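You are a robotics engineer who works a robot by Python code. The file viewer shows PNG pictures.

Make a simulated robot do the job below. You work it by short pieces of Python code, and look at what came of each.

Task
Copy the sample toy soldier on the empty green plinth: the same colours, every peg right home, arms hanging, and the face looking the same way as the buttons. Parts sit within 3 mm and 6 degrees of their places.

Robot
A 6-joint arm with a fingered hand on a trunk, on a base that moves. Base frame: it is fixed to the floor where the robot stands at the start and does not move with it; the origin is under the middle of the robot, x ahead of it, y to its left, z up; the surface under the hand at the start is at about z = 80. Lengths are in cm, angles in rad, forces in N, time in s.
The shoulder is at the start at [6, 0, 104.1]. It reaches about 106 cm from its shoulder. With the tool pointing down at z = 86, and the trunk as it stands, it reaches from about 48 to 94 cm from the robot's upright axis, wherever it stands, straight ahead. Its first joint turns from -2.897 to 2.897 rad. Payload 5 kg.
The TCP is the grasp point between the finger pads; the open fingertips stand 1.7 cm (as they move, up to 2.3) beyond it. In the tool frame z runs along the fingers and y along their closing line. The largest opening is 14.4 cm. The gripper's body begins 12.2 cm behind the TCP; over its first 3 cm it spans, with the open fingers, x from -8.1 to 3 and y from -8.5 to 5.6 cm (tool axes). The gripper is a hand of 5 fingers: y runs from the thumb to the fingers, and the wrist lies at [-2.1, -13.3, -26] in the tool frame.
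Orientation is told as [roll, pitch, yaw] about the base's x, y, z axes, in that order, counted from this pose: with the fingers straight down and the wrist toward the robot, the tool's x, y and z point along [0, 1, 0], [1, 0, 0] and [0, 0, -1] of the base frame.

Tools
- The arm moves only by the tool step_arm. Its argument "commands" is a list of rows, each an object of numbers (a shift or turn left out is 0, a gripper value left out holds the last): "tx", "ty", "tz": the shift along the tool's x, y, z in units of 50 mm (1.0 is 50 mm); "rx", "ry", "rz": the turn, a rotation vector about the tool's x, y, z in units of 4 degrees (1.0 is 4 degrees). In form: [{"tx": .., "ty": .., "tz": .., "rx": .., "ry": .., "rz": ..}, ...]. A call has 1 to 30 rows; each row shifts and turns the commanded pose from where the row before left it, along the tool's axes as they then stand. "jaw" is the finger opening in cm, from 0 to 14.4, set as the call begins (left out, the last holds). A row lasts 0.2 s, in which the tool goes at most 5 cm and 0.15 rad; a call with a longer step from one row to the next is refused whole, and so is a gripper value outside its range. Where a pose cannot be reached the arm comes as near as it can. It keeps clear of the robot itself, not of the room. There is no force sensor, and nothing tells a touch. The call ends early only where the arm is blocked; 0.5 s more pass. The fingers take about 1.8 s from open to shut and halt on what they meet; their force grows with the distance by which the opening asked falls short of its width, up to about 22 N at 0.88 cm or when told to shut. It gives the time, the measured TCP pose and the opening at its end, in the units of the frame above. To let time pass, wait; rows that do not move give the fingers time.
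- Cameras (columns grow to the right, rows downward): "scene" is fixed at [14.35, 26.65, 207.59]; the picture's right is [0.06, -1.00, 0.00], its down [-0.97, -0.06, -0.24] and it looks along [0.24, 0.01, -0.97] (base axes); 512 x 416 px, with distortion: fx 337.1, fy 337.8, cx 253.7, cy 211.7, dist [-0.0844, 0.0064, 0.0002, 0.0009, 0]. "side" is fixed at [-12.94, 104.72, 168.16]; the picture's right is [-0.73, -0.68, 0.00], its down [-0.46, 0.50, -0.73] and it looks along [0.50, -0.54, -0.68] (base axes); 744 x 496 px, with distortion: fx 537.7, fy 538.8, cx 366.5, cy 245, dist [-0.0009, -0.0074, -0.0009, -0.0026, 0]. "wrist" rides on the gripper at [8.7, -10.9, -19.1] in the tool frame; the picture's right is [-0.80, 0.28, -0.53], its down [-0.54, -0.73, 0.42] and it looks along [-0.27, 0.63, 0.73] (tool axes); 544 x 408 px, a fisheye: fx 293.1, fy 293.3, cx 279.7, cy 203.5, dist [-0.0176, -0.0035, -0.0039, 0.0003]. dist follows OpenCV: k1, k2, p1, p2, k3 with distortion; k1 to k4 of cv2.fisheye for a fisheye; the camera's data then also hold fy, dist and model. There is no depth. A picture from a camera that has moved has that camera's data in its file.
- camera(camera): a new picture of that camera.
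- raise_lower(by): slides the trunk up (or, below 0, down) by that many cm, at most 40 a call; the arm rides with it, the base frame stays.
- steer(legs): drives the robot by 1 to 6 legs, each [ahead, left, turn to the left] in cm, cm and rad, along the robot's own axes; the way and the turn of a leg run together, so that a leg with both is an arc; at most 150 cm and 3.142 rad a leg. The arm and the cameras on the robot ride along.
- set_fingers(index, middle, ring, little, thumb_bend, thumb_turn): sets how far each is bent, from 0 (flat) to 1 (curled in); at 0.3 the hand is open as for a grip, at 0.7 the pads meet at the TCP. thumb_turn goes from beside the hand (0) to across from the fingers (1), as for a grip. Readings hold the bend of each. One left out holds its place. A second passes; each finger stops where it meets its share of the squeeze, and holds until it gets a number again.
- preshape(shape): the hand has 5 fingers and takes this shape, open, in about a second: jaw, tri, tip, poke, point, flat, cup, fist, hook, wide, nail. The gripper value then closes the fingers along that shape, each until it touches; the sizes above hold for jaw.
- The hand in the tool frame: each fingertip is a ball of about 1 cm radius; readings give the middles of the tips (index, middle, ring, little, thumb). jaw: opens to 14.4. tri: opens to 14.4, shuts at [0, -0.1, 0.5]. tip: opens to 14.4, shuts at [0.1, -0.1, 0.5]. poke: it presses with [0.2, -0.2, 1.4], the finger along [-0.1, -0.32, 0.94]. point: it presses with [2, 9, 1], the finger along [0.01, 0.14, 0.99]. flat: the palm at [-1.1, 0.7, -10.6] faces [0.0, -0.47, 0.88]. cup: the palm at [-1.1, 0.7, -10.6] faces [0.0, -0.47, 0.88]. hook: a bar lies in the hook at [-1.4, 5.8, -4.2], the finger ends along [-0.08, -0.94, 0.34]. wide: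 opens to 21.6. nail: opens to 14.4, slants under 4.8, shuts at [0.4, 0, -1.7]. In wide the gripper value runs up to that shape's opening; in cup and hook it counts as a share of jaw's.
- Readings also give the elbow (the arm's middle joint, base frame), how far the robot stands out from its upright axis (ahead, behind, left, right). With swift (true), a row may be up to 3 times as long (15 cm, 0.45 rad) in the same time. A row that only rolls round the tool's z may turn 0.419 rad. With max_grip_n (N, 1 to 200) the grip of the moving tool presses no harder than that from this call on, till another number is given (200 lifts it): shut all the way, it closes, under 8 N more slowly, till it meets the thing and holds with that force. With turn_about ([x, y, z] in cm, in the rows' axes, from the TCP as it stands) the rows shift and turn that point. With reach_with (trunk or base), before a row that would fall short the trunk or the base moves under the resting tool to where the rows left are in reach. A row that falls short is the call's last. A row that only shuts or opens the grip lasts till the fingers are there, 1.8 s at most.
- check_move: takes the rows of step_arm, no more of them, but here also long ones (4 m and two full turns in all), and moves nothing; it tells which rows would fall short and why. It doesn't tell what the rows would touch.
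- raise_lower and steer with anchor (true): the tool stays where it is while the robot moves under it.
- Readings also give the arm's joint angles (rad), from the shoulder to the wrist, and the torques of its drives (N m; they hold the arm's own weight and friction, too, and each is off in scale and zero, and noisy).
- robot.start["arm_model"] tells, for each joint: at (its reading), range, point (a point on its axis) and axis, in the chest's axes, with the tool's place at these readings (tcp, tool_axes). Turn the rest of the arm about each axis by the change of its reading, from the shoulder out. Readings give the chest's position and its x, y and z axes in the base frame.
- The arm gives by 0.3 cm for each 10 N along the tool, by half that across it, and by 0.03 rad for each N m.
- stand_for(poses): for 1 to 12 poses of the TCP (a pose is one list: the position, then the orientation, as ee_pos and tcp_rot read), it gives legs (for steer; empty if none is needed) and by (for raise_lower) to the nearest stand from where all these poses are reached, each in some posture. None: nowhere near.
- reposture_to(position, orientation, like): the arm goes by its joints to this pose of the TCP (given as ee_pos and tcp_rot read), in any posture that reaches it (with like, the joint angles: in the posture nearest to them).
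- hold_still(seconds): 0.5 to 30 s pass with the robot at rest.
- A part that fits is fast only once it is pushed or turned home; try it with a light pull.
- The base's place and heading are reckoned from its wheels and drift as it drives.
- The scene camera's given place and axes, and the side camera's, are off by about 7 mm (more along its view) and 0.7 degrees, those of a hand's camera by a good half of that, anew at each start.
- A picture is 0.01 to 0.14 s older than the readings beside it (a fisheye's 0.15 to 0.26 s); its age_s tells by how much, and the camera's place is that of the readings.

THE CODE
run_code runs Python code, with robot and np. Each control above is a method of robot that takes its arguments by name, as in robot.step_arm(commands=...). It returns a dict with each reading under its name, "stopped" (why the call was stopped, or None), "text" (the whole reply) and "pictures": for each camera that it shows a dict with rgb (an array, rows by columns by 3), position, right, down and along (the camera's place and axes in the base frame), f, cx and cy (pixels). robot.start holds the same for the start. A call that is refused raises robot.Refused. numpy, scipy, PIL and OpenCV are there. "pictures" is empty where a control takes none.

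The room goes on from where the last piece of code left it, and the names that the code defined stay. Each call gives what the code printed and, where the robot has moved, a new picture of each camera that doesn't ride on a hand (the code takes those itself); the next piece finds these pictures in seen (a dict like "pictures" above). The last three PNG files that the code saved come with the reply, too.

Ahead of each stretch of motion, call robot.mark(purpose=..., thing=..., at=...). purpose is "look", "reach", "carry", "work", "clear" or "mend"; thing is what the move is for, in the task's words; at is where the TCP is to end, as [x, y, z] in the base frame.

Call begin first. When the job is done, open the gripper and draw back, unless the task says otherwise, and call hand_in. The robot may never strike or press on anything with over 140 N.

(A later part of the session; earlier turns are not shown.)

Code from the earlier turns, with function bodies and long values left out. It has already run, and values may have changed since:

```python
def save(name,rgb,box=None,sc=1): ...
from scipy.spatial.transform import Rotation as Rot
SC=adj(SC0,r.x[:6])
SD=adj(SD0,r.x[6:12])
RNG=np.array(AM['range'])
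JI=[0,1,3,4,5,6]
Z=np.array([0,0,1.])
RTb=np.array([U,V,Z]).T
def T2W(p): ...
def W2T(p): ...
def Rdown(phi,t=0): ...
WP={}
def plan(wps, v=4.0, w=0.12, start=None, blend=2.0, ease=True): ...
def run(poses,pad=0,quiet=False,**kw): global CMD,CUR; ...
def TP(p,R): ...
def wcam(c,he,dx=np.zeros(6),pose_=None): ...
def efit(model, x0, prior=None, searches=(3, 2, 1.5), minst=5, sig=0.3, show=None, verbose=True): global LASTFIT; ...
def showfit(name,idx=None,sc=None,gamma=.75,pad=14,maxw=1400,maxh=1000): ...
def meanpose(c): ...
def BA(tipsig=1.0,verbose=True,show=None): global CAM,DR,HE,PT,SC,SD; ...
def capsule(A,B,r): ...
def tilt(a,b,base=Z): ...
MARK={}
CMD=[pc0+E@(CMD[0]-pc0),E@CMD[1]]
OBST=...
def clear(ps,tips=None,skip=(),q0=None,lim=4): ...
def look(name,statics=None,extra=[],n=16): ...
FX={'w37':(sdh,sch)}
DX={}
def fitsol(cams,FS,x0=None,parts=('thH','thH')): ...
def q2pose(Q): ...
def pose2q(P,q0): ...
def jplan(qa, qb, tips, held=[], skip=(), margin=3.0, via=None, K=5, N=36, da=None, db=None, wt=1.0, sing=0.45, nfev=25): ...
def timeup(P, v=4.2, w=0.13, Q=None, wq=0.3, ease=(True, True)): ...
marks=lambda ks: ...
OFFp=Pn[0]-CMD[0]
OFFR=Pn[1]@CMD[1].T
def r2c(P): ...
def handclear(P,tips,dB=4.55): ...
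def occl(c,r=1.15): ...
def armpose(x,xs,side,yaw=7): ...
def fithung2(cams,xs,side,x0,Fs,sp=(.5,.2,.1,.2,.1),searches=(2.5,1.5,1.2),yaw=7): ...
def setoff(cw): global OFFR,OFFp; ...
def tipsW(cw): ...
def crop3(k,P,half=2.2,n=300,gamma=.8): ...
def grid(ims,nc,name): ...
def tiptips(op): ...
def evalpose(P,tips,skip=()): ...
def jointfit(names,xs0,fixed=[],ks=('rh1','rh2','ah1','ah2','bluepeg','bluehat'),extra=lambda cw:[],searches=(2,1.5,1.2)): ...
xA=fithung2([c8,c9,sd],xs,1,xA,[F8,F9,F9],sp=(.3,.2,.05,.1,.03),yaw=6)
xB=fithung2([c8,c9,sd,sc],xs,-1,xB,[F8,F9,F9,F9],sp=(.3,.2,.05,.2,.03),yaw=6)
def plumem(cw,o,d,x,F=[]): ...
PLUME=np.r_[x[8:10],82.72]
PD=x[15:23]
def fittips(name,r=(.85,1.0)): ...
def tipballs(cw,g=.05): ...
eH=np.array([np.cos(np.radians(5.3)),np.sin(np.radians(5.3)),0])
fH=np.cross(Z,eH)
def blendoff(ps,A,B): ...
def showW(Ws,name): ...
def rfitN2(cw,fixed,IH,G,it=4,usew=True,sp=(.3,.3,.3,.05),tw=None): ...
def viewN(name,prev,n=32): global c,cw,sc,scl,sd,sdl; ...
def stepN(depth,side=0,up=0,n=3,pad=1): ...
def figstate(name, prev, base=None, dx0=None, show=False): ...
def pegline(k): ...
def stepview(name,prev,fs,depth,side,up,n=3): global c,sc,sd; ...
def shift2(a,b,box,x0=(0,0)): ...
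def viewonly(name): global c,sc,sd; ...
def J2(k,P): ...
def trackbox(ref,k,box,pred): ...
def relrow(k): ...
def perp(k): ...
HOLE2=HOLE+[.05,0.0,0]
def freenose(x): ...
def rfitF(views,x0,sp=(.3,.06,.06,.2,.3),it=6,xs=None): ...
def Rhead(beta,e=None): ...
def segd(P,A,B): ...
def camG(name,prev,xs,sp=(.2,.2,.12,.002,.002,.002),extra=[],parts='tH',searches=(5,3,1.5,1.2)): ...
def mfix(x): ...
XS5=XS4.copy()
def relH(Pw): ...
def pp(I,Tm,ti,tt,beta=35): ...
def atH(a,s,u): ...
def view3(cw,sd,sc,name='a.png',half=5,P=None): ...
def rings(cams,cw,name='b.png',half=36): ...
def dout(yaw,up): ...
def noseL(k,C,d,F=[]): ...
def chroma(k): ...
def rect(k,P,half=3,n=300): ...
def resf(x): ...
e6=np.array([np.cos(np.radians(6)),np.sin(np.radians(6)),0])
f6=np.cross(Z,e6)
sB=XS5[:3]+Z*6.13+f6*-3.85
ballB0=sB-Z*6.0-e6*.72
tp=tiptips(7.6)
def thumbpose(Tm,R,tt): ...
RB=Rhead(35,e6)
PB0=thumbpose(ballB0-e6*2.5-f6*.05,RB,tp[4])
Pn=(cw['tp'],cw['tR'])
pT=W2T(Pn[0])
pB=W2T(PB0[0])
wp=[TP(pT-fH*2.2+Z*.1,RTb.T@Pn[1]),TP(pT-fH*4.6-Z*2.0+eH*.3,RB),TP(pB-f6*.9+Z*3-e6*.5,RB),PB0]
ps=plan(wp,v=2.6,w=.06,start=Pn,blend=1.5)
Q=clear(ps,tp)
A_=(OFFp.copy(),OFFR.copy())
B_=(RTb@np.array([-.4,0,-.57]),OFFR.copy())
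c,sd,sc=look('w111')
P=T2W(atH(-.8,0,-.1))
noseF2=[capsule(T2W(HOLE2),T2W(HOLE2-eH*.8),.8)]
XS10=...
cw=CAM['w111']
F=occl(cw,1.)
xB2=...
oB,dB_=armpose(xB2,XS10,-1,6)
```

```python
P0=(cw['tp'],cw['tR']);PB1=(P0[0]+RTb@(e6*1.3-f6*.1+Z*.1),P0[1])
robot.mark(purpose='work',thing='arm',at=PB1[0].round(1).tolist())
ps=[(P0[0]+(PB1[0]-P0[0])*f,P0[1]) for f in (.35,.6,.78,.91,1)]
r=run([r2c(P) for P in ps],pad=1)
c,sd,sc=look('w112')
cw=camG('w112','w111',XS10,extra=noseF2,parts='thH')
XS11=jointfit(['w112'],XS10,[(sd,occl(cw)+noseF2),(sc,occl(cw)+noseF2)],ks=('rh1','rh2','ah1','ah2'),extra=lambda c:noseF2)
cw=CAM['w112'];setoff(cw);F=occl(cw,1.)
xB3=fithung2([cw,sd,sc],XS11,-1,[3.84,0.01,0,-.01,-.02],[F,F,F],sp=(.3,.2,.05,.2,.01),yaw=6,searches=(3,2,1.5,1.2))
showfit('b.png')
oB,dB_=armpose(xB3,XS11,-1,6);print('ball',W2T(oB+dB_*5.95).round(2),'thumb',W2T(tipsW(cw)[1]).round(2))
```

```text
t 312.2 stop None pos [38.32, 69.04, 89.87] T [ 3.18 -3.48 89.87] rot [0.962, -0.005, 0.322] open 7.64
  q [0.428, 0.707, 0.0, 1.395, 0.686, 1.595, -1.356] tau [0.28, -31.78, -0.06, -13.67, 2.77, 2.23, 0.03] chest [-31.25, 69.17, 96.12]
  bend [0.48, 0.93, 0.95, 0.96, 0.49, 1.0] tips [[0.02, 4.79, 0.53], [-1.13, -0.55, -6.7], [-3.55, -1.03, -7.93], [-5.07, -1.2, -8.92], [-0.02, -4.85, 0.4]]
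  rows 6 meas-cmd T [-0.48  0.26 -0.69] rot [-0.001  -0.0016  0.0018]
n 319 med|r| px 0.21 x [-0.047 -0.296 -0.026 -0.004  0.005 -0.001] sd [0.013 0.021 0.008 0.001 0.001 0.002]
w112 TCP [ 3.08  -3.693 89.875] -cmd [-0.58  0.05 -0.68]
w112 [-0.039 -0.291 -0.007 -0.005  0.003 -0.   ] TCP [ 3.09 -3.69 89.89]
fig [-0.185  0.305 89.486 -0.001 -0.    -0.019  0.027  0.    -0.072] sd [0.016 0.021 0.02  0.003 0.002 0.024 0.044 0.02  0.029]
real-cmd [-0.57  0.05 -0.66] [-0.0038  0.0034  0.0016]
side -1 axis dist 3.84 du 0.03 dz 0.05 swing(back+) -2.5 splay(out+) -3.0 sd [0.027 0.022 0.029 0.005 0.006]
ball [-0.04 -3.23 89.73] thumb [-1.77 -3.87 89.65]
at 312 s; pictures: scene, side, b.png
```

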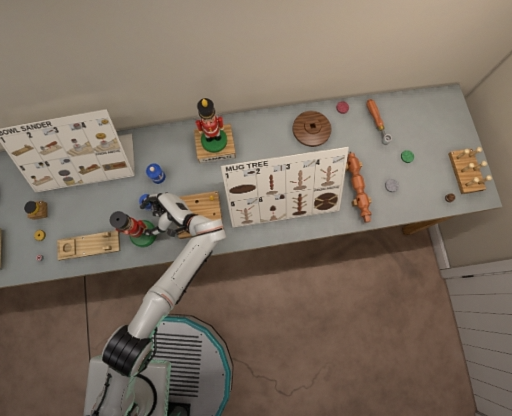

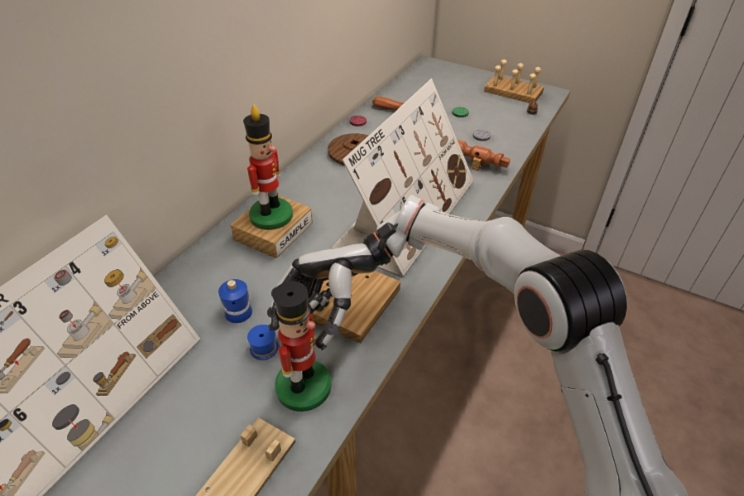

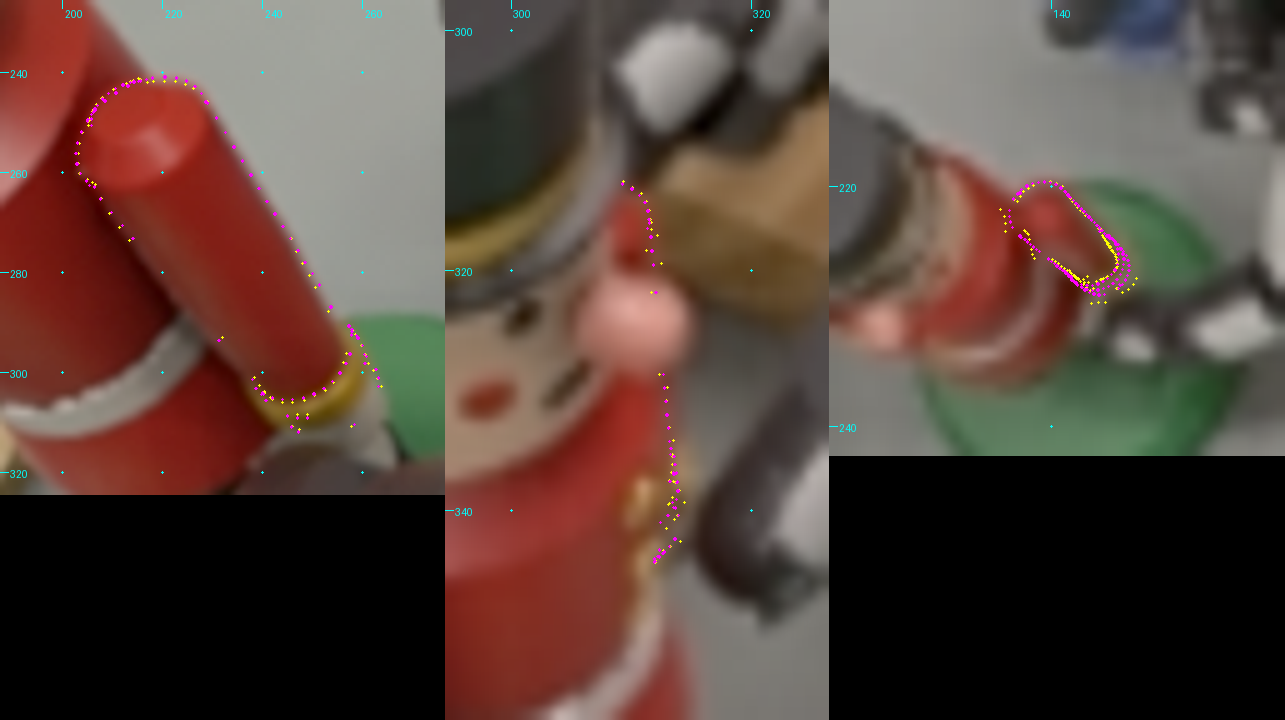

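```python
xB4=fithung2([cw,sd,sc],XS11,-1,[3.84,0.01,0.04,-.03,-.024],[F,F,F],sp=(.01,.01,.01,.2,.0005),yaw=6,searches=(2,1.5,1.2))
ch=np.array(CUR['chest position']);qn=np.array(CUR['joint angles'])
print(RNG[JI].round(2), 'side cam',W2T(SD['position']).round(0),'scene',W2T(SC['position']).round(0))
pcT=np.array([.08,-.08,.5]);HT=np.array([-.17,.27,105.95])
def gp(P,R): return TP(P-R@pcT,R)
for tt in (0,15,30,45):
  for ph in (-45,-30,-15,0,15,30,45,60):
    R=Rdown(ph,tt);o=evalpose(gp(PLUME+Z*1.45,R),tiptips(3.5),skip=('plume',))
    for q,d in o:
        if min([v for k,v in d.items() if k!='rack']+[9])>1.0 and abs(q[4])>.3: print('pick',ph,tt,q,d)
for tt in (15,30,45):
  for ph in (-60,-30,0,30,60):
    R=Rdown(ph,tt);o=evalpose(gp(HT+Z*1.45,R),tiptips(3.5),skip=('plume',))
    for q,d in o:
        if abs(q[4])>.3: print('place',ph,tt,q,d)
```

```text
side -1 axis dist 3.84 du 0.02 dz 0.04 swing(back+) -2.4 splay(out+) -2.7 sd [0.014 0.016 0.015 0.005 0.005]
[[-2.86  2.86]
 [-1.47  2.06]
 [ 0.03  2.57]
 [-2.86  2.86]
 [-2.86  2.86]
 [-3.    3.  ]] side cam [-39.  43. 168.] scene [-29. -39. 208.]
pick -15 15 [ 0.29  0.64  1.31 -0.27  0.58 -0.39] {'card2': 1.1, 'rack': 0.1}
pick 0 15 [ 0.35  0.65  1.3   0.13  0.62 -1.  ] {'card2': 1.3, 'rack': 0.1}
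pick 0 15 [ 0.35  0.65  1.3  -2.7  -0.61  2.46] {'card2': 1.3, 'rack': 0.1}
pick 15 15 [ 0.4   0.69  1.24  0.34  0.79 -1.5 ] {'card2': 1.4, 'rack': 0.1}
pick 15 15 [ 0.4   0.69  1.24 -2.39 -0.79  2.05] {'card2': 1.4, 'rack': 0.1}
pick 30 15 [ 0.44  0.77  1.11  0.39  1.03 -1.87] {'card2': 1.1, 'rack': 0.1}
pick 30 15 [ 0.44  0.77  1.11 -2.2  -1.03  1.82] {'card2': 1.1, 'rack': 0.1}
pick -45 30 [ 0.1   0.85  1.02 -1.17  1.18  0.35] {'rack': 0.1}
pick -45 30 [ 0.1   0.85  1.02  2.62 -1.17 -2.15] {'rack': 0.1}
pick -30 30 [ 0.13  0.72  1.24 -1.07  0.85  0.3 ] {'rack': 0.1}
pick -30 30 [ 0.13  0.72  1.24  2.52 -0.85 -2.4 ] {'rack': 0.1}
pick -15 30 [ 0.19  0.63  1.39 -0.89  0.56  0.1 ] {'rack': 0.1}
pick -15 30 [ 0.19  0.63  1.39  2.54 -0.56 -2.76] {'rack': 0.1}
pick 0 30 [ 0.25  0.58  1.47 -0.39  0.35 -0.48] {'rack': 0.1}
pick 15 30 [ 0.33  0.57  1.49  0.4   0.38 -1.49] {'rack': 0.1}
pick 15 30 [ 0.33  0.57  1.49 -2.55 -0.38  1.85] {'rack': 0.1}
pick 30 30 [ 0.4   0.6   1.44  0.67  0.62 -2.08] {'rack': 0.1}
pick 30 30 [ 0.4   0.6   1.44 -2.15 -0.62  1.38] {'rack': 0.1}
pick 45 30 [ 0.46  0.67  1.32  0.65  0.92 -2.42] {'rack': 0.1}
pick 45 30 [ 0.46  0.67  1.32 -2.   -0.92  1.21] {'rack': 0.1}
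pick 0 45 [ 0.16  0.56  1.6  -1.52  0.36  0.52] {'rack': 0.1}
pick 0 45 [ 0.16  0.56  1.6   1.8  -0.36 -2.44] {'rack': 0.1}
pick 30 45 [ 0.36  0.51  1.68  1.46  0.32 -2.85] {'rack': 0.1}
pick 30 45 [ 0.36  0.51  1.68 -1.52 -0.32  0.46] {'rack': 0.1}
pick 45 45 [ 0.45  0.56  1.6   1.18  0.66 -2.95] {'rack': 0.1}
pick 45 45 [ 0.45  0.56  1.6  -1.62 -0.66  0.53] {'rack': 0.1}
pick 60 45 [ 0.52  0.65  1.45 -1.67 -1.    0.59] {'card2': 1.9, 'rack': 0.1}
place -60 15 [-0.27  0.34  1.2  -1.26  1.84  0.45] {'soldier': 0.1}
place -30 15 [-0.22  0.13  1.47 -0.94  1.33  0.21] {'soldier': 0.1}
place 0 15 [-0.09  0.02  1.59 -0.44  1.   -0.41] {'soldier': 0.1}
place 30 15 [ 0.07  0.05  1.57  0.07  1.09 -1.31] {'soldier': 0.2}
place 30 15 [ 0.07  0.05  1.57 -2.48 -1.09  2.42] {'soldier': 0.2}
place 60 15 [ 0.17  0.19  1.39  0.2   1.51 -2.06] {'soldier': 0.2}
place 60 15 [ 0.17  0.19  1.39 -2.07 -1.51  1.96] {'soldier': 0.2}
place -60 30 [-0.32  0.55  0.95 -1.57  2.18  0.11] {'soldier': 0.1}
place -30 30 [-0.33  0.24  1.38 -1.24  1.53  0.15] {'soldier': 0.1}
place -30 30 [-0.33  0.24  1.38  2.8  -1.53 -2.09] {'soldier': 0.1}
place 0 30 [-0.23  0.01  1.66 -0.85  1.   -0.18] {'soldier': 0.1}
place 0 30 [-0.23  0.01  1.66  2.83 -1.   -2.78] {'soldier': 0.1}
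place 30 30 [-0.04 -0.08  1.76 -0.08  0.78 -1.14] {'soldier': 0.2}
place 30 30 [-0.04 -0.08  1.76 -2.82 -0.78  2.41] {'soldier': 0.2}
place 60 30 [ 0.15  0.    1.66  0.38  1.15 -2.15] {'soldier': 0.2}
place 60 30 [ 0.15  0.    1.67 -2.14 -1.15  1.62] {'soldier': 0.2}
place -60 45 [-0.36  0.77  0.68 -1.99  2.54 -0.37] {'soldier': 0.1}
place -30 45 [-0.41  0.35  1.33 -1.51  1.72  0.05] {'soldier': 0.1}
place -30 45 [-0.41  0.35  1.33  2.69 -1.72 -2.04] {'soldier': 0.1}
place 0 45 [-0.36  0.03  1.73 -1.24  1.08  0.01] {'soldier': 0.1}
place 0 45 [-0.36  0.03  1.73  2.48 -1.08 -2.55] {'soldier': 0.1}
place 30 45 [-0.16 -0.18  1.94 -0.48  0.51 -0.74] {'soldier': 0.2}
place 60 45 [ 0.13 -0.15  1.92  0.64  0.82 -2.35] {'soldier': 0.2}
place 60 45 [ 0.13 -0.15  1.92 -2.08 -0.82  1.22] {'soldier': 0.2}
at 312 s; pictures: none, as the robot has not moved
```

```python
P0=(cw['tp'],cw['tR']);PB2=(P0[0]+RTb@(e6*.28+f6*.05),P0[1])
r=run([r2c((P0[0]+(PB2[0]-P0[0])*f,P0[1])) for f in (.6,1)],pad=1,quiet=True)
PB3=(P0[0]+RTb@(-e6*.6-f6*1.8+Z*1.0),P0[1])
robot.mark(purpose='clear',thing='arm',at=PB3[0].round(1).tolist())
r=run([r2c(P) for P in plan([(P0[0]+RTb@(-e6*.35-f6*.5+Z*.2),P0[1]),PB3],v=1.0,start=PB2,blend=.3)],pad=0)
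c,sd,sc=look('w113')
cw=camG('w113','w112',XS11,extra=noseF2,parts='thH')
XS12=jointfit(['w113'],XS11,[(sd,occl(cw)+noseF2),(sc,occl(cw)+noseF2)],ks=('rh1','rh2','ah1','ah2'),extra=lambda c:noseF2)
cw=CAM['w113'];setoff(cw);F=occl(cw,1.)
xB5=fithung2([cw,sd,sc],XS12,-1,[3.84,0.01,0,-.01,-.02],[F,F,F],sp=(.3,.2,.05,.2,.01),yaw=6,searches=(3,2,1.5,1.2))
showfit('b.png')
xA5=fithung2([sd,sc],XS12,1,xA,[F,F],sp=(.3,.2,.05,.1,.03),yaw=6)
save('a.png',c['rgb'],sc=2)
```

```text
rows 3 meas-cmd T [-0.45  0.43 -0.69] rot [-0.0011 -0.0006  0.0018]
t 314.2 stop None pos [38.19, 67.29, 90.96] T [ 2.67 -5.16 90.96] rot [0.965, -0.005, 0.321] open 7.64
  q [0.454, 0.714, 0.0, 1.354, 0.651, 1.639, -1.353] tau [0.69, -32.02, 0.12, -13.49, 2.75, 2.35, -0.07] chest [-31.25, 69.17, 96.12]
  bend [0.48, 0.93, 0.95, 0.96, 0.49, 1.0] tips [[0.02, 4.79, 0.53], [-1.13, -0.55, -6.7], [-3.55, -1.03, -7.93], [-5.07, -1.2, -8.92], [-0.02, -4.85, 0.4]]
  rows 4 meas-cmd T [-0.58  0.43 -0.6 ] rot [ 0.002  -0.0013  0.0009]
n 323 med|r| px 0.21 x [ 0.179 -0.287  0.031 -0.006  0.003 -0.   ] sd [0.015 0.023 0.011 0.001 0.001 0.002]
w113 TCP [ 2.772 -5.46  90.946] -cmd [-0.48  0.14 -0.61]
w113 [ 0.201 -0.3    0.014 -0.006  0.004 -0.   ] TCP [ 2.79 -5.48 90.93]
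fig [-0.169  0.314 89.465  0.002  0.    -0.042 -0.037  0.003 -0.042] sd [0.017 0.023 0.022 0.003 0.002 0.029 0.054 0.022 0.031]
real-cmd [-0.46  0.12 -0.63] [-0.0029  0.0033  0.001 ]
side -1 axis dist 3.81 du 0.05 dz -0.01 swing(back+) -1.0 splay(out+) -0.9 sd [0.037 0.025 0.037 0.005 0.006]
side 1 axis dist 3.73 du -0.01 dz -0.21 swing(back+) 1.6 splay(out+) -1.3 sd [0.046 0.038 0.089 0.009 0.012]
at 314 s; pictures: scene, side, b.png, a.png
```

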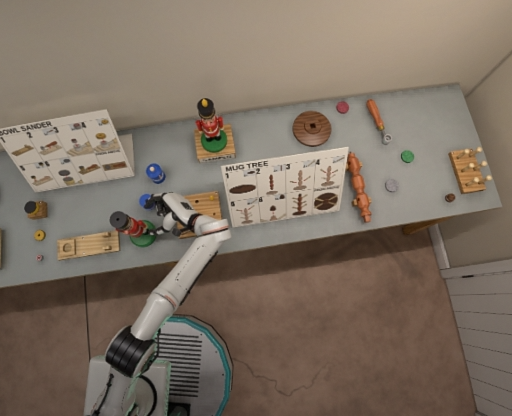

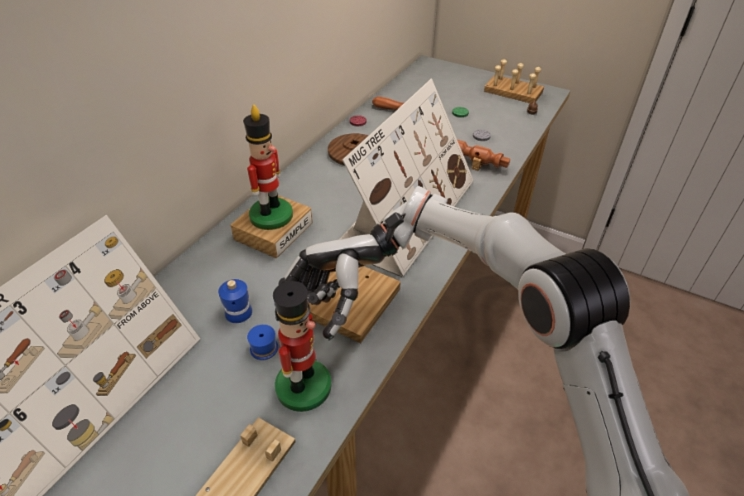

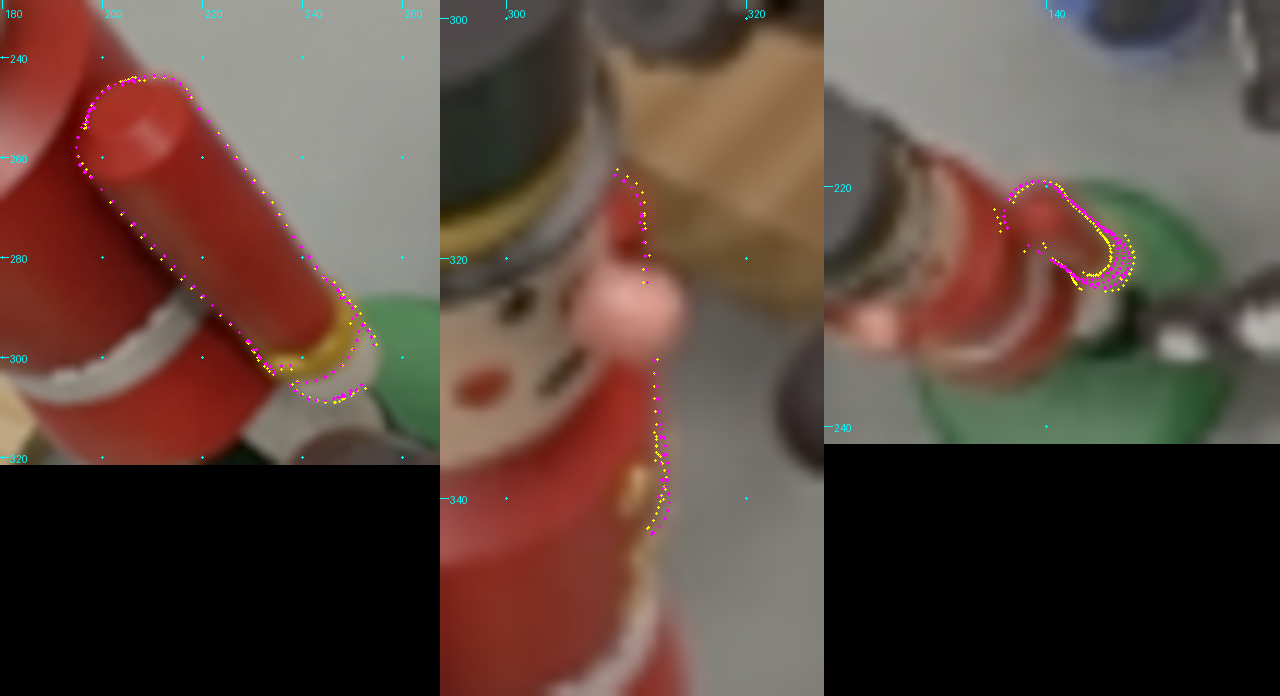

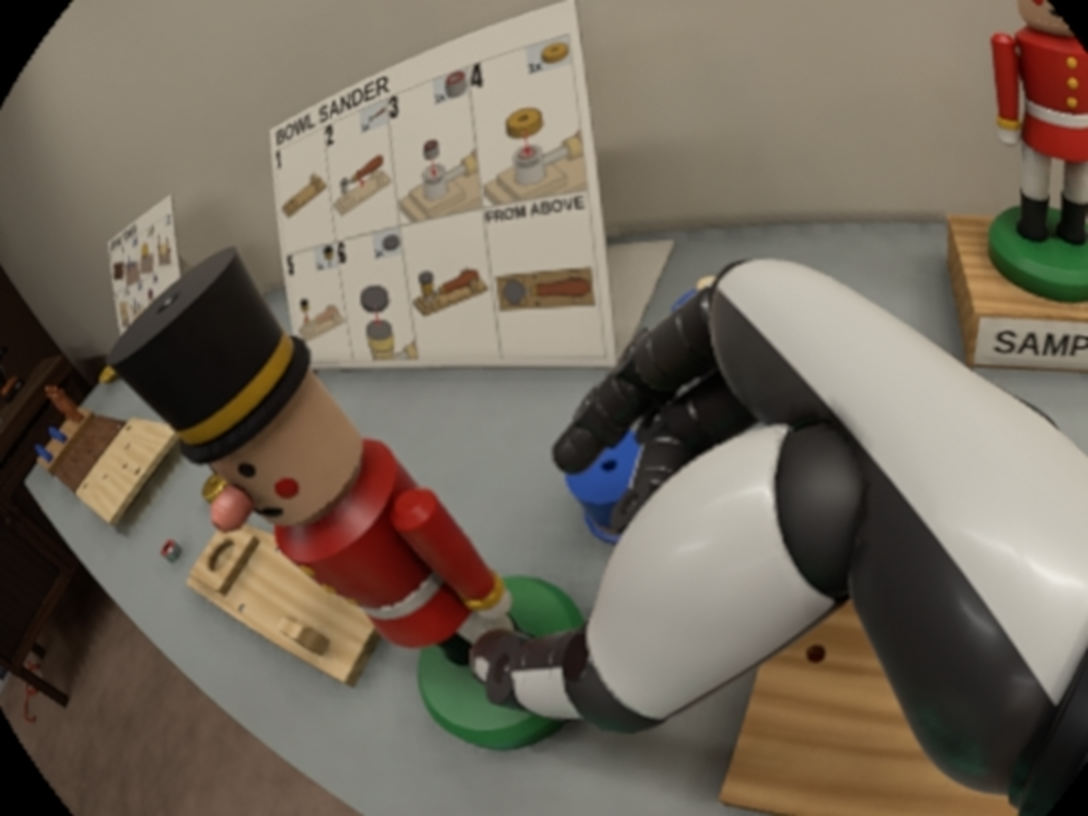

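```python
for n in ['w87','w88','w89','w90','w91','w92','w93']:
    if n in CAM and 'tp' in CAM[n]: k=CAM[n];print(n,W2T(k['tp']).round(2),(RTb.T@(k['tp']-k['cmd'][0])).round(2),DX[n].round(3),k['q'][JI].round(2))
RP=Rdown(20,25);tp=tiptips(4.2)
PG=gp(PLUME+Z*1.45,RP);PA=gp(PLUME+Z*1.45+np.array([0,0,2.8])-RP[:,2]*1.0,RP)
print(evalpose(PG,tp,skip=('plume',)),evalpose(PA,tp))
qa=pose2q((cw['tp'],cw['tR']),np.array(CUR['joint angles']));q0=qa.copy();q0[JI]=[.35,.58,1.42,.45,.55,-1.65];qb=pose2q(PA,q0);print(qb.round(2))
Q=jplan(qa,qb,tiptips(6),db=RTb@np.array([0,-.45,-.89]),da=RTb@np.array([-.1,-.8,.55]))
ps=timeup(q2pose(Q),v=3.6,w=.13,Q=Q)
print(len(ps));print(np.array([W2T(p) for p,_ in ps]).round(1))
_=clear(ps,tp)
```

```text
w87 [ -6.76  -0.52 100.18] [-0.74 -0.31 -0.69] [ 0.037 -0.717 -0.132  0.002  0.003 -0.002] [ 0.08 -0.07  1.84 -0.35  1.22  1.03]
w88 [ -5.75  -0.53 100.05] [-0.64 -0.31 -0.68] [ 0.081 -0.741 -0.172  0.001  0.002 -0.002] [ 0.07 -0.05  1.83 -0.36  1.2   1.09]
w89 [-5.24 -0.39 99.96] [-0.83 -0.27 -0.7 ] [ 0.002 -0.676 -0.093  0.001  0.001 -0.002] [ 0.06 -0.04  1.82 -0.36  1.2   1.09]
w90 [ -4.71  -0.37 100.02] [-0.7  -0.23 -0.67] [ 0.006 -0.694 -0.144 -0.     0.004 -0.003] [ 0.06 -0.02  1.8  -0.37  1.2   1.1 ]
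w91 [ -4.38  -0.32 100.15] [-0.66 -0.21 -0.62] [ 0.025 -0.688 -0.141 -0.001  0.004 -0.003] [ 0.06 -0.02  1.79 -0.37  1.21  1.1 ]
w92 [ -4.35  -0.37 100.03] [-0.64 -0.27 -0.57] [ 0.019 -0.713 -0.114  0.     0.001 -0.003] [ 0.06 -0.02  1.79 -0.37  1.2   1.1 ]
w93 [ -3.97  -0.39 100.09] [-0.62 -0.24 -0.64] [ 0.119 -0.588 -0.117  0.001  0.002 -0.002] [ 0.05 -0.    1.78 -0.37  1.2   1.1 ]
[(array([ 0.38,  0.61,  1.39,  0.48,  0.58, -1.69]), {'rack': 0.1}), (array([ 0.38,  0.61,  1.39, -2.37, -0.58,  1.75]), {'rack': 0.1})] [(array([ 0.37,  0.57,  1.37,  0.39,  0.65, -1.62]), {'plume': 2.0}), (array([ 0.37,  0.57,  1.37, -2.42, -0.65,  1.85]), {'plume': 2.0})]
[ 0.37  0.57  0.    1.37  0.39  0.65 -1.62]
cost 3.2 len 24 turn 1.42 min|q6| 0.65 {'card2': (3.4, 299), 'soldier': (2.5, 0), 'rack': (3.8, 299), 'plume': (1.8, 299), 'armB': (1.2, 0)}
12
[[  2.7  -6.5  91.5]
 [  2.9  -8.4  91.9]
 [  3.4 -10.4  91.9]
 [  4.1 -12.4  91.8]
 [  4.7 -14.3  91.7]
 [  5.4 -16.3  91.6]
 [  6.1 -18.3  91.5]
 [  6.9 -20.4  91.3]
 [  7.6 -22.5  91.2]
 [  8.2 -24.6  90.8]
 [  8.6 -26.6  89.6]
 [  8.6 -27.5  88.4]]
end q [ 0.36  0.57  1.37  0.39  0.65 -1.62] max step [0.01 0.03 0.04 0.04 0.13 0.04] min|q6| 0.65 err 0.0000 
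  clear: {'soldier': (2.7, 'row0', 'thumb1'), 'rack': (3.8, 'row11', 'finger'), 'plume': (1.5, 'row11', 'thumb1'), 'armB': (1.0, 'row0', 'thumb1')}
at 314 s; pictures: none, as the robot has not moved
```

```python
_=clear(ps,tiptips(7.6))
robot.mark(purpose='reach',thing='plume',at=PG[0].round(1).tolist())
A_=(OFFp.copy(),OFFR.copy());B_=(RTb@np.array([-.55,-.05,-.62]),OFFR.copy())
r=run(blendoff(ps,A_,B_),pad=1)
c,sd,sc=look('w114')
save('a.png',c['rgb'],sc=2)
print(list(MARK))
```

```text
end q [ 0.36  0.57  1.37  0.39  0.65 -1.62] max step [0.01 0.03 0.04 0.04 0.13 0.04] min|q6| 0.65 err 0.0000 
  clear: {'card2': (3.8, 'row11', 'thumb2'), 'soldier': (3.2, 'row0', 'thumb1'), 'rack': (3.8, 'row11', 'thumb1'), 'plume': (3.1, 'row11', 'thumb1'), 'armB': (2.0, 'row0', 'thumb1')}
t 317.0 stop None pos [49.02, 47.28, 88.48] T [  8.87 -27.05  88.48] rot [-0.435, -0.01, 0.566] open 7.64
  q [0.367, 0.555, 0.0, 1.382, 0.407, 0.637, -1.623] tau [0.58, -32.58, 0.08, -16.01, 1.17, -1.28, 0.22] chest [-31.25, 69.17, 96.12]
  bend [0.48, 0.93, 0.95, 0.96, 0.49, 1.0] tips [[0.02, 4.79, 0.53], [-1.13, -0.55, -6.7], [-3.55, -1.03, -7.93], [-5.07, -1.2, -8.92], [-0.02, -4.85, 0.4]]
  rows 13 meas-cmd T [-0.26  0.41 -0.5 ] rot [ 0.0018 -0.0056 -0.0019]
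['bluehat', 'blackhat', 'plinth', 'holeL', 'holeR', 'bluepeg', 'redpeg', 'rh1', 'rh2', 'ah1', 'ah2']
at 317 s; pictures: scene, side, a.png
```

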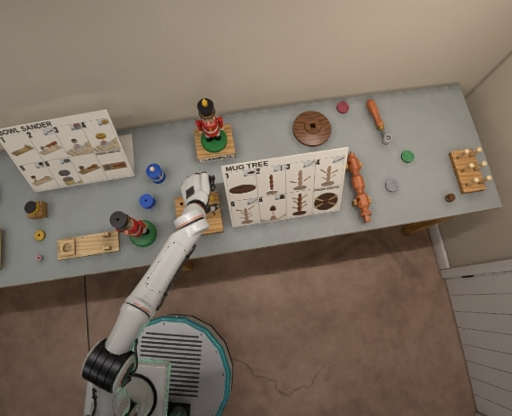

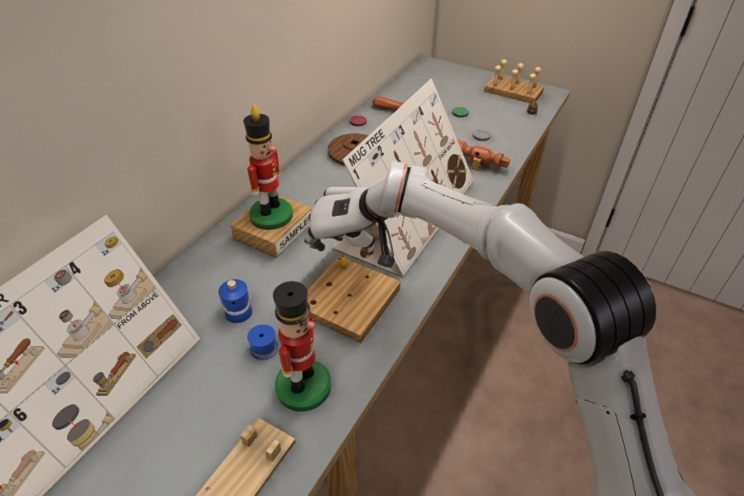

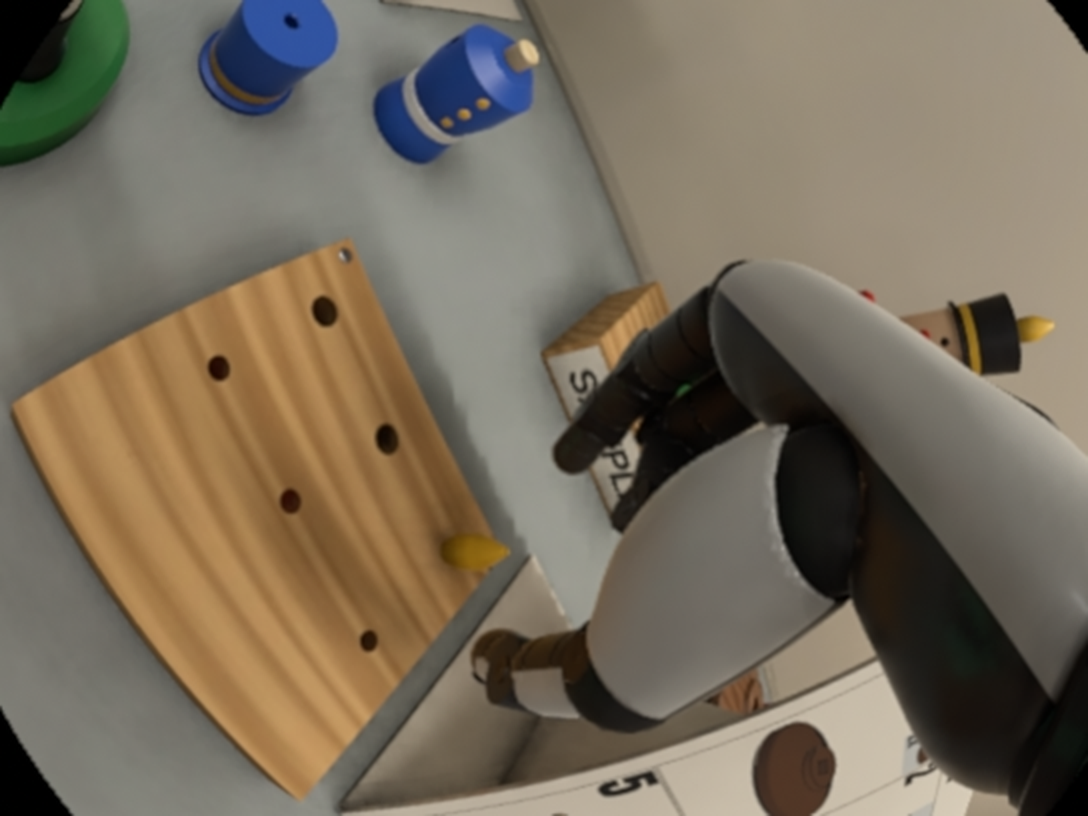

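```python
def camR2(name,x0,ks=('rh1','rh2','ah1','ah2','bluepeg','bluehat'),pl=True,searches=(6,3,1.5,1.2)):
    c0=WP[name];meanpose(c0);x0=np.array(x0,float)
    def m(x):
        cw=wcam(c0,HE,x);F=occl(cw,1.05);L=[marks(ks)(cw,F)]
        if pl:L.append(plumem(cw,T2W(PLUME),Z,PD,F))
        return L
    x,s=efit(m,x0,prior=lambda x:(x-x0)/np.array([.2,.2,.15,.004,.004,.004])*2,searches=searches,minst=3);DX[name]=x;cw=CAM[name]=wcam(c0,HE,x)
    print(name,'TCP',W2T(cw['tp']).round(3),'-cmd',(RTb.T@(cw['tp']-c0['cmd'][0])).round(2));return cw
cw=camR2('w114',[.05,-.4,-.05,0,.003,-.001]);showfit('a.png')
F=occl(cw,1.05)
def pl_m(x,cams,Fs): return [plumem(k,T2W(PLUME+[x[0],x[1],x[4]]),tilt(x[2],x[3]),PD,F) for k,F in zip(cams,Fs)]
xp,s=efit(lambda x:pl_m(x,[cw,sd],[F,F]),np.zeros(5),prior=lambda x:x/np.array([.3,.3,.05,.05,.05])*2,searches=(2,1.5,1.2),minst=3);showfit('b.png')
print(fittips('w114'))
setoff(cw)
```

```text
n 241 med|r| px 0.22 x [ 0.087 -0.608 -0.012  0.001  0.002 -0.003] sd [0.025 0.014 0.03  0.002 0.003 0.001]
w114 TCP [  8.803 -27.695  88.491] -cmd [-0.33 -0.23 -0.49]
n 191 med|r| px 0.23 x [ 0.012 -0.017  0.003 -0.006 -0.047] sd [0.068 0.06  0.012 0.013 0.09 ]
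n 27 med|r| px 0.18 x [-0.    -0.104  0.089 -0.128] sd [0.038 0.032 0.032 0.031]
[-0.00042662 -0.10438849  0.08945635 -0.12769431]
real-cmd [-0.33 -0.23 -0.49] [ 0.0022 -0.0043 -0.0053]
at 317 s; pictures: a.png, b.png
```

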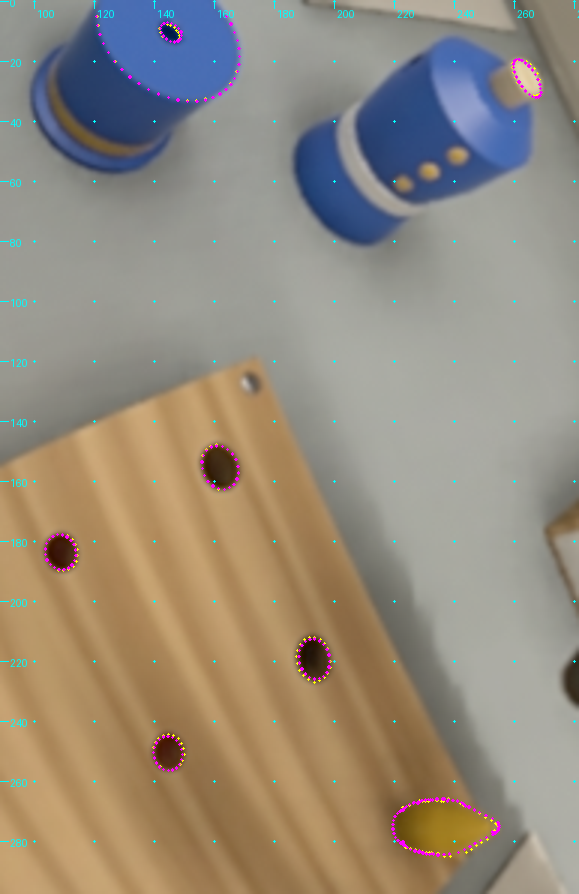

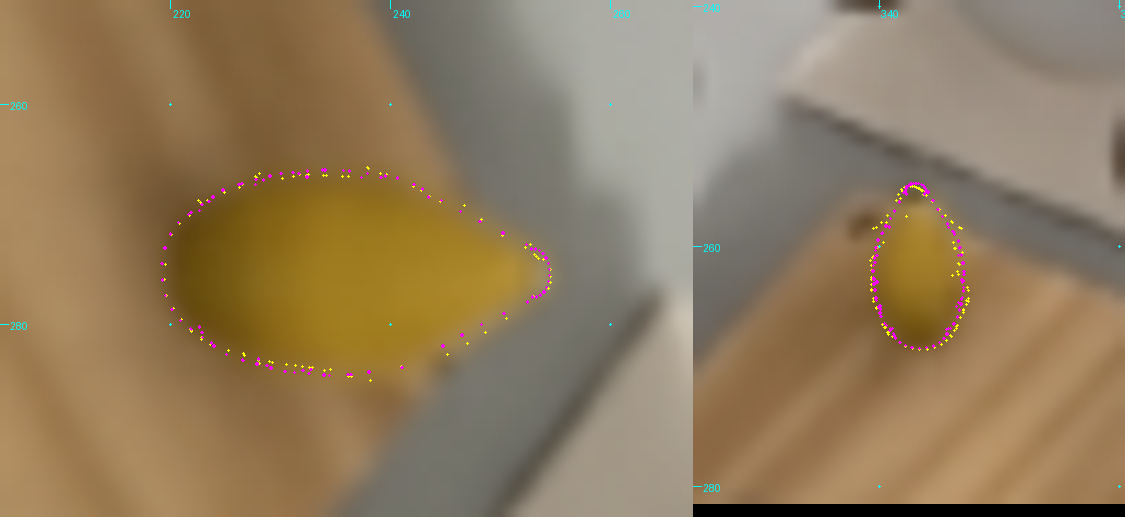

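```python
tiP=np.array([.2,1.68,.6]);ttP=np.array([.03,-1.98,.42]);pcP=(tiP+ttP)/2
yt=(tiP-ttP)/np.linalg.norm(tiP-ttP);RP2=RP@Rot.align_vectors([[0,1,0]],[yt])[0].as_matrix()
def gp2(P,R=None):
    R=RP2 if R is None else R;return TP(P-R@pcP,R)
PLg=PLUME+[.01,-.01,1.42]
PG=gp2(PLg)
print(evalpose(PG,tiptips(3.2),skip=('plume',)))
ps=plan([gp2(PLg+Z*2.2),PG],v=1.3,w=.04,start=(cw['tp'],cw['tR']),blend=.8)
_=clear(ps,tiptips(3.2))
r=run([r2c(P) for P in ps],pad=1,jaw=3.2)
c,sd,sc=look('w115')
cw=camR2('w115',DX['w114']);setoff(cw)
print([(W2T(t)-PLg).round(2) for t in tipsW(cw)],'pinch centre',(W2T(cw['tp']+cw['tR']@pcP)-PLg).round(2))
rings([cw,sd,sc],cw)
view3(cw,sd,sc,half=4,P=T2W(PLg))
```

```text
[(array([ 0.39,  0.59,  1.45,  0.65,  0.53, -1.8 ]), {'table': 2.4, 'rack': -0.1}), (array([ 0.39,  0.59,  1.45, -2.22, -0.53,  1.61]), {'table': 2.4, 'rack': -0.1})]
end q [ 0.38  0.59  1.45  0.65  0.53 -1.8 ] max step [0.01 0.02 0.03 0.09 0.04 0.06] min|q6| 0.53 err 0.0000 
  clear: {'table': (2.4, 'row4', 'thumb1'), 'card2': (3.6, 'row1', 'finger'), 'rack': (-0.1, 'row4', 'thumb1'), 'plume': (0.6, 'row4', 'thumb1')}
t 318.4 stop None pos [48.67, 46.75, 84.61] T [  8.42 -27.49  84.61] rot [-0.44, -0.06, 0.56] open 3.08
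  q [0.387, 0.578, 0.0, 1.466, 0.663, 0.532, -1.822] tau [0.68, -32.61, 0.06, -15.59, 1.1, -0.72, 0.32] chest [-31.25, 69.17, 96.12]
  bend [0.61, 0.93, 0.95, 0.96, 0.61, 1.0] tips [[0.1, 2.46, 0.62], [-1.13, -0.55, -6.7], [-3.54, -1.05, -7.83], [-5.22, -1.21, -8.77], [0.01, -2.82, 0.46]]
  rows 6 meas-cmd T [-0.7   0.22 -0.54] rot [-0.0032 -0.0019  0.0068]
n 195 med|r| px 0.23 x [ 0.272 -0.656  0.101 -0.001 -0.003 -0.004] sd [0.022 0.01  0.029 0.002 0.003 0.001]
w115 TCP [  8.636 -28.162  84.754] -cmd [-0.48 -0.45 -0.4 ]
real-cmd [-0.48 -0.45 -0.4 ] [-0.0041 -0.0052  0.0011]
[array([2.34, 0.57, 0.17]), array([-2.65, -1.17,  0.02])] pinch centre [-0.15 -0.23  0.1 ]
at 318 s; pictures: scene, side, b.png, a.png
```

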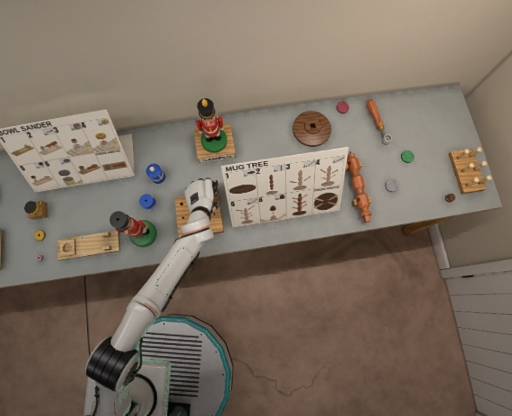

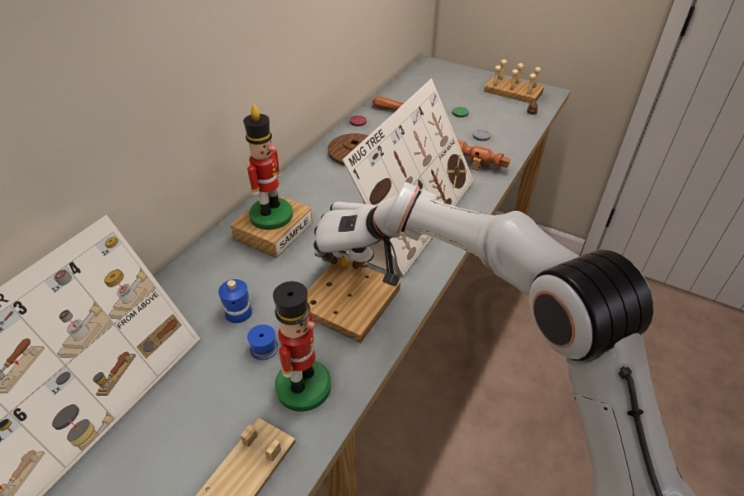

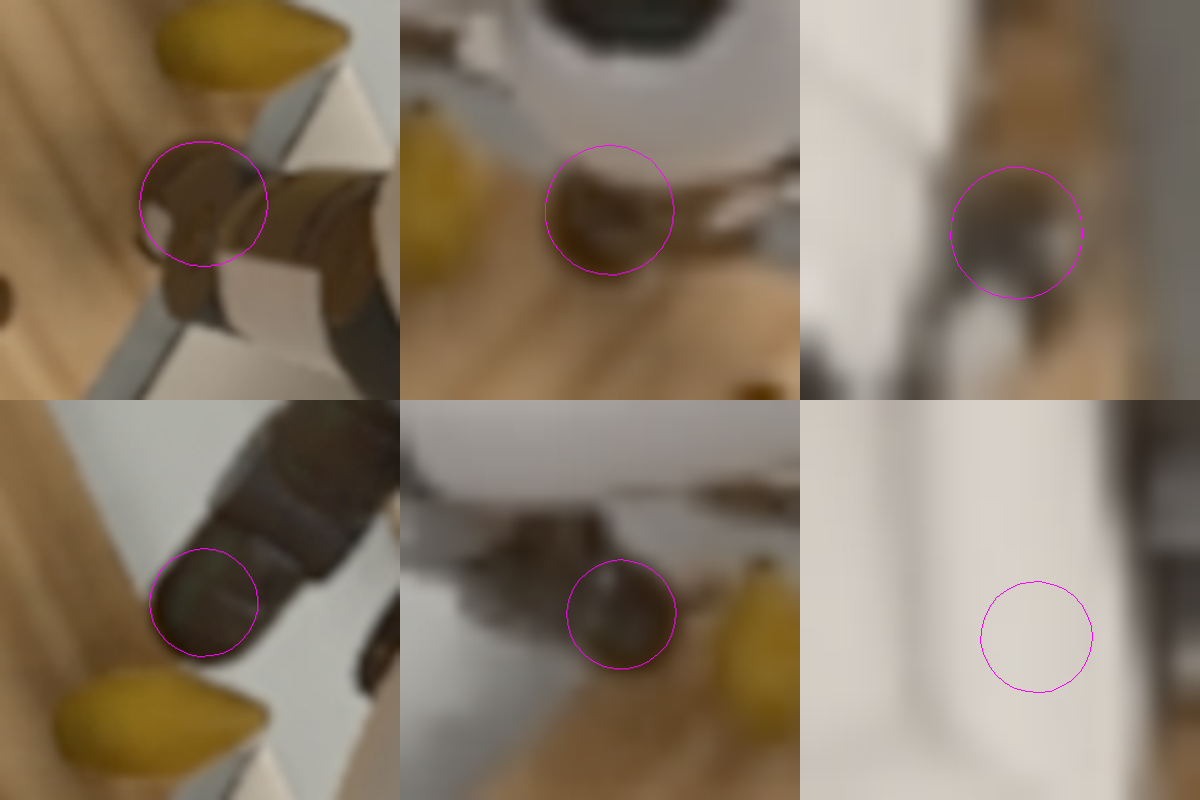

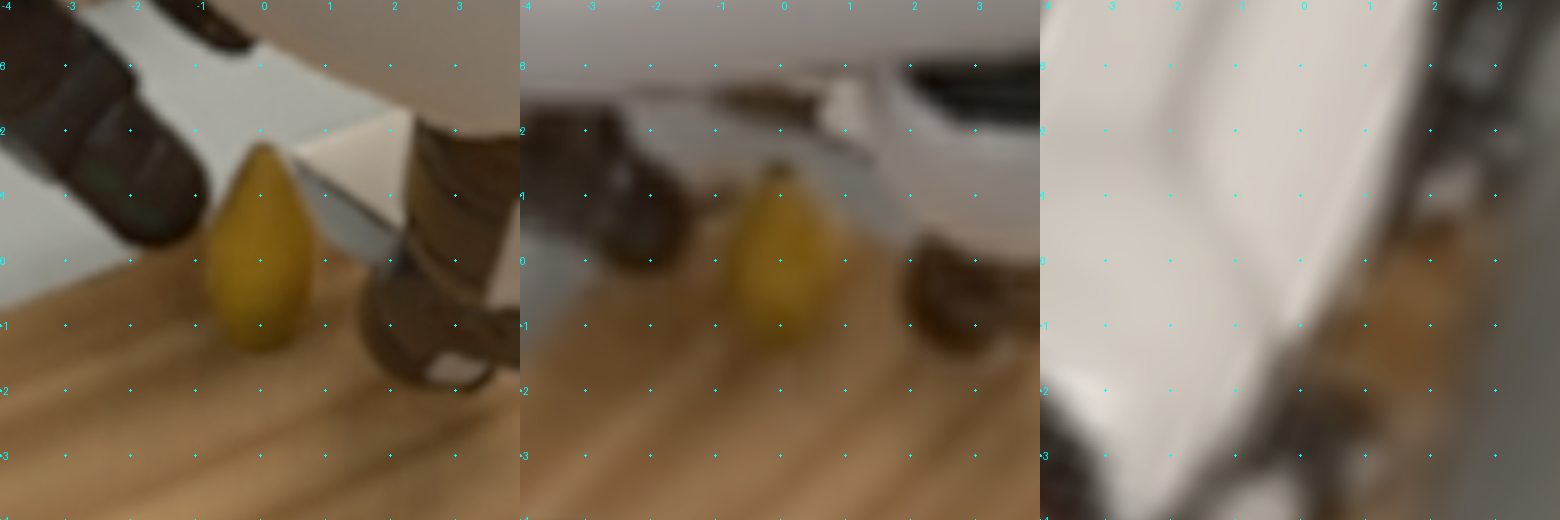

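```python
Pg=(cw['tp']+RTb@np.array([.22,.26,-.03]),RTb@RP2)
r=run(plan([r2c(Pg)],v=.2,ease=False),pad=1,quiet=True)
c,sd,sc=look('w116')
cw=camR2('w116',DX['w115'],searches=(3,1.5,1.2));setoff(cw)
e=W2T(cw['tp']+cw['tR']@pcP)-PLg;yv=RP[:,1];xv=np.cross(Z,yv);print('pinch centre along %.2f across %.2f up %.2f'%(e@yv,e@xv,e[2]))
if abs(e@xv)<.12 and abs(e@yv)<.25:
    r=run([tuple(CMD)],pad=1,jaw=0,max_grip_n=6)
    c,sd,sc=look('w117');cw=camR2('w117',DX['w116'],searches=(3,1.5,1.2),pl=False);setoff(cw)
    print([(W2T(t)-PLg).round(2) for t in tipsW(cw)])
    F=tipballs(cw);xp,s=efit(lambda x:pl_m(x,[cw,sd],[F,F+occl(cw,.8)]),np.zeros(5),prior=lambda x:x/np.array([.3,.3,.1,.1,.1])*2,searches=(2,1.5,1.2),minst=3);showfit('b.png')
view3(cw,sd,sc,half=4,P=T2W(PLg))
```

```text
rows 3 meas-cmd T [-0.61  0.29 -0.52] rot [-0.0079 -0.0012  0.0014]
n 191 med|r| px 0.23 x [ 0.236 -0.681  0.063 -0.003 -0.005 -0.004] sd [0.021 0.01  0.026 0.002 0.003 0.001]
w116 TCP [  8.807 -27.904  84.658] -cmd [-0.53 -0.46 -0.46]
real-cmd [-0.53 -0.46 -0.46] [-0.0104 -0.0052 -0.0019]
pinch centre along 0.03 across 0.02 up -0.00
t 320.9 stop None pos [48.89, 47.14, 84.59] T [  8.72 -27.16  84.59] rot [-0.43, -0.063, 0.55] open 0.89
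  q [0.382, 0.579, 0.0, 1.461, 0.651, 0.532, -1.792] tau [0.69, -32.17, 0.06, -15.99, 1.11, -0.78, 0.3] chest [-31.25, 69.17, 96.12]
  bend [0.66, 0.98, 1.0, 1.0, 0.66, 1.0] tips [[0.01, 1.43, 0.59], [-1.19, -0.58, -7.73], [-3.44, -0.9, -8.74], [-5.06, -0.91, -9.59], [0.03, -1.89, 0.58]]
  rows 2 meas-cmd T [-0.62  0.29 -0.53] rot [ 0.0009 -0.0024  0.0038]
n 119 med|r| px 0.28 x [ 0.232 -0.661  0.064 -0.004 -0.003 -0.006] sd [0.043 0.016 0.054 0.002 0.003 0.002]
w117 TCP [  8.796 -27.883  84.677] -cmd [-0.54 -0.43 -0.45]
real-cmd [-0.54 -0.43 -0.45] [-0.0021 -0.0045 -0.0029]
[array([1.54, 0.44, 0.09]), array([-1.6 , -0.6 , -0.12])]
n 148 med|r| px 0.23 x [ 0.153 -0.169 -0.037 -0.103 -0.083] sd [0.075 0.063 0.023 0.026 0.069]
at 321 s; pictures: scene, side, b.png, a.png
```

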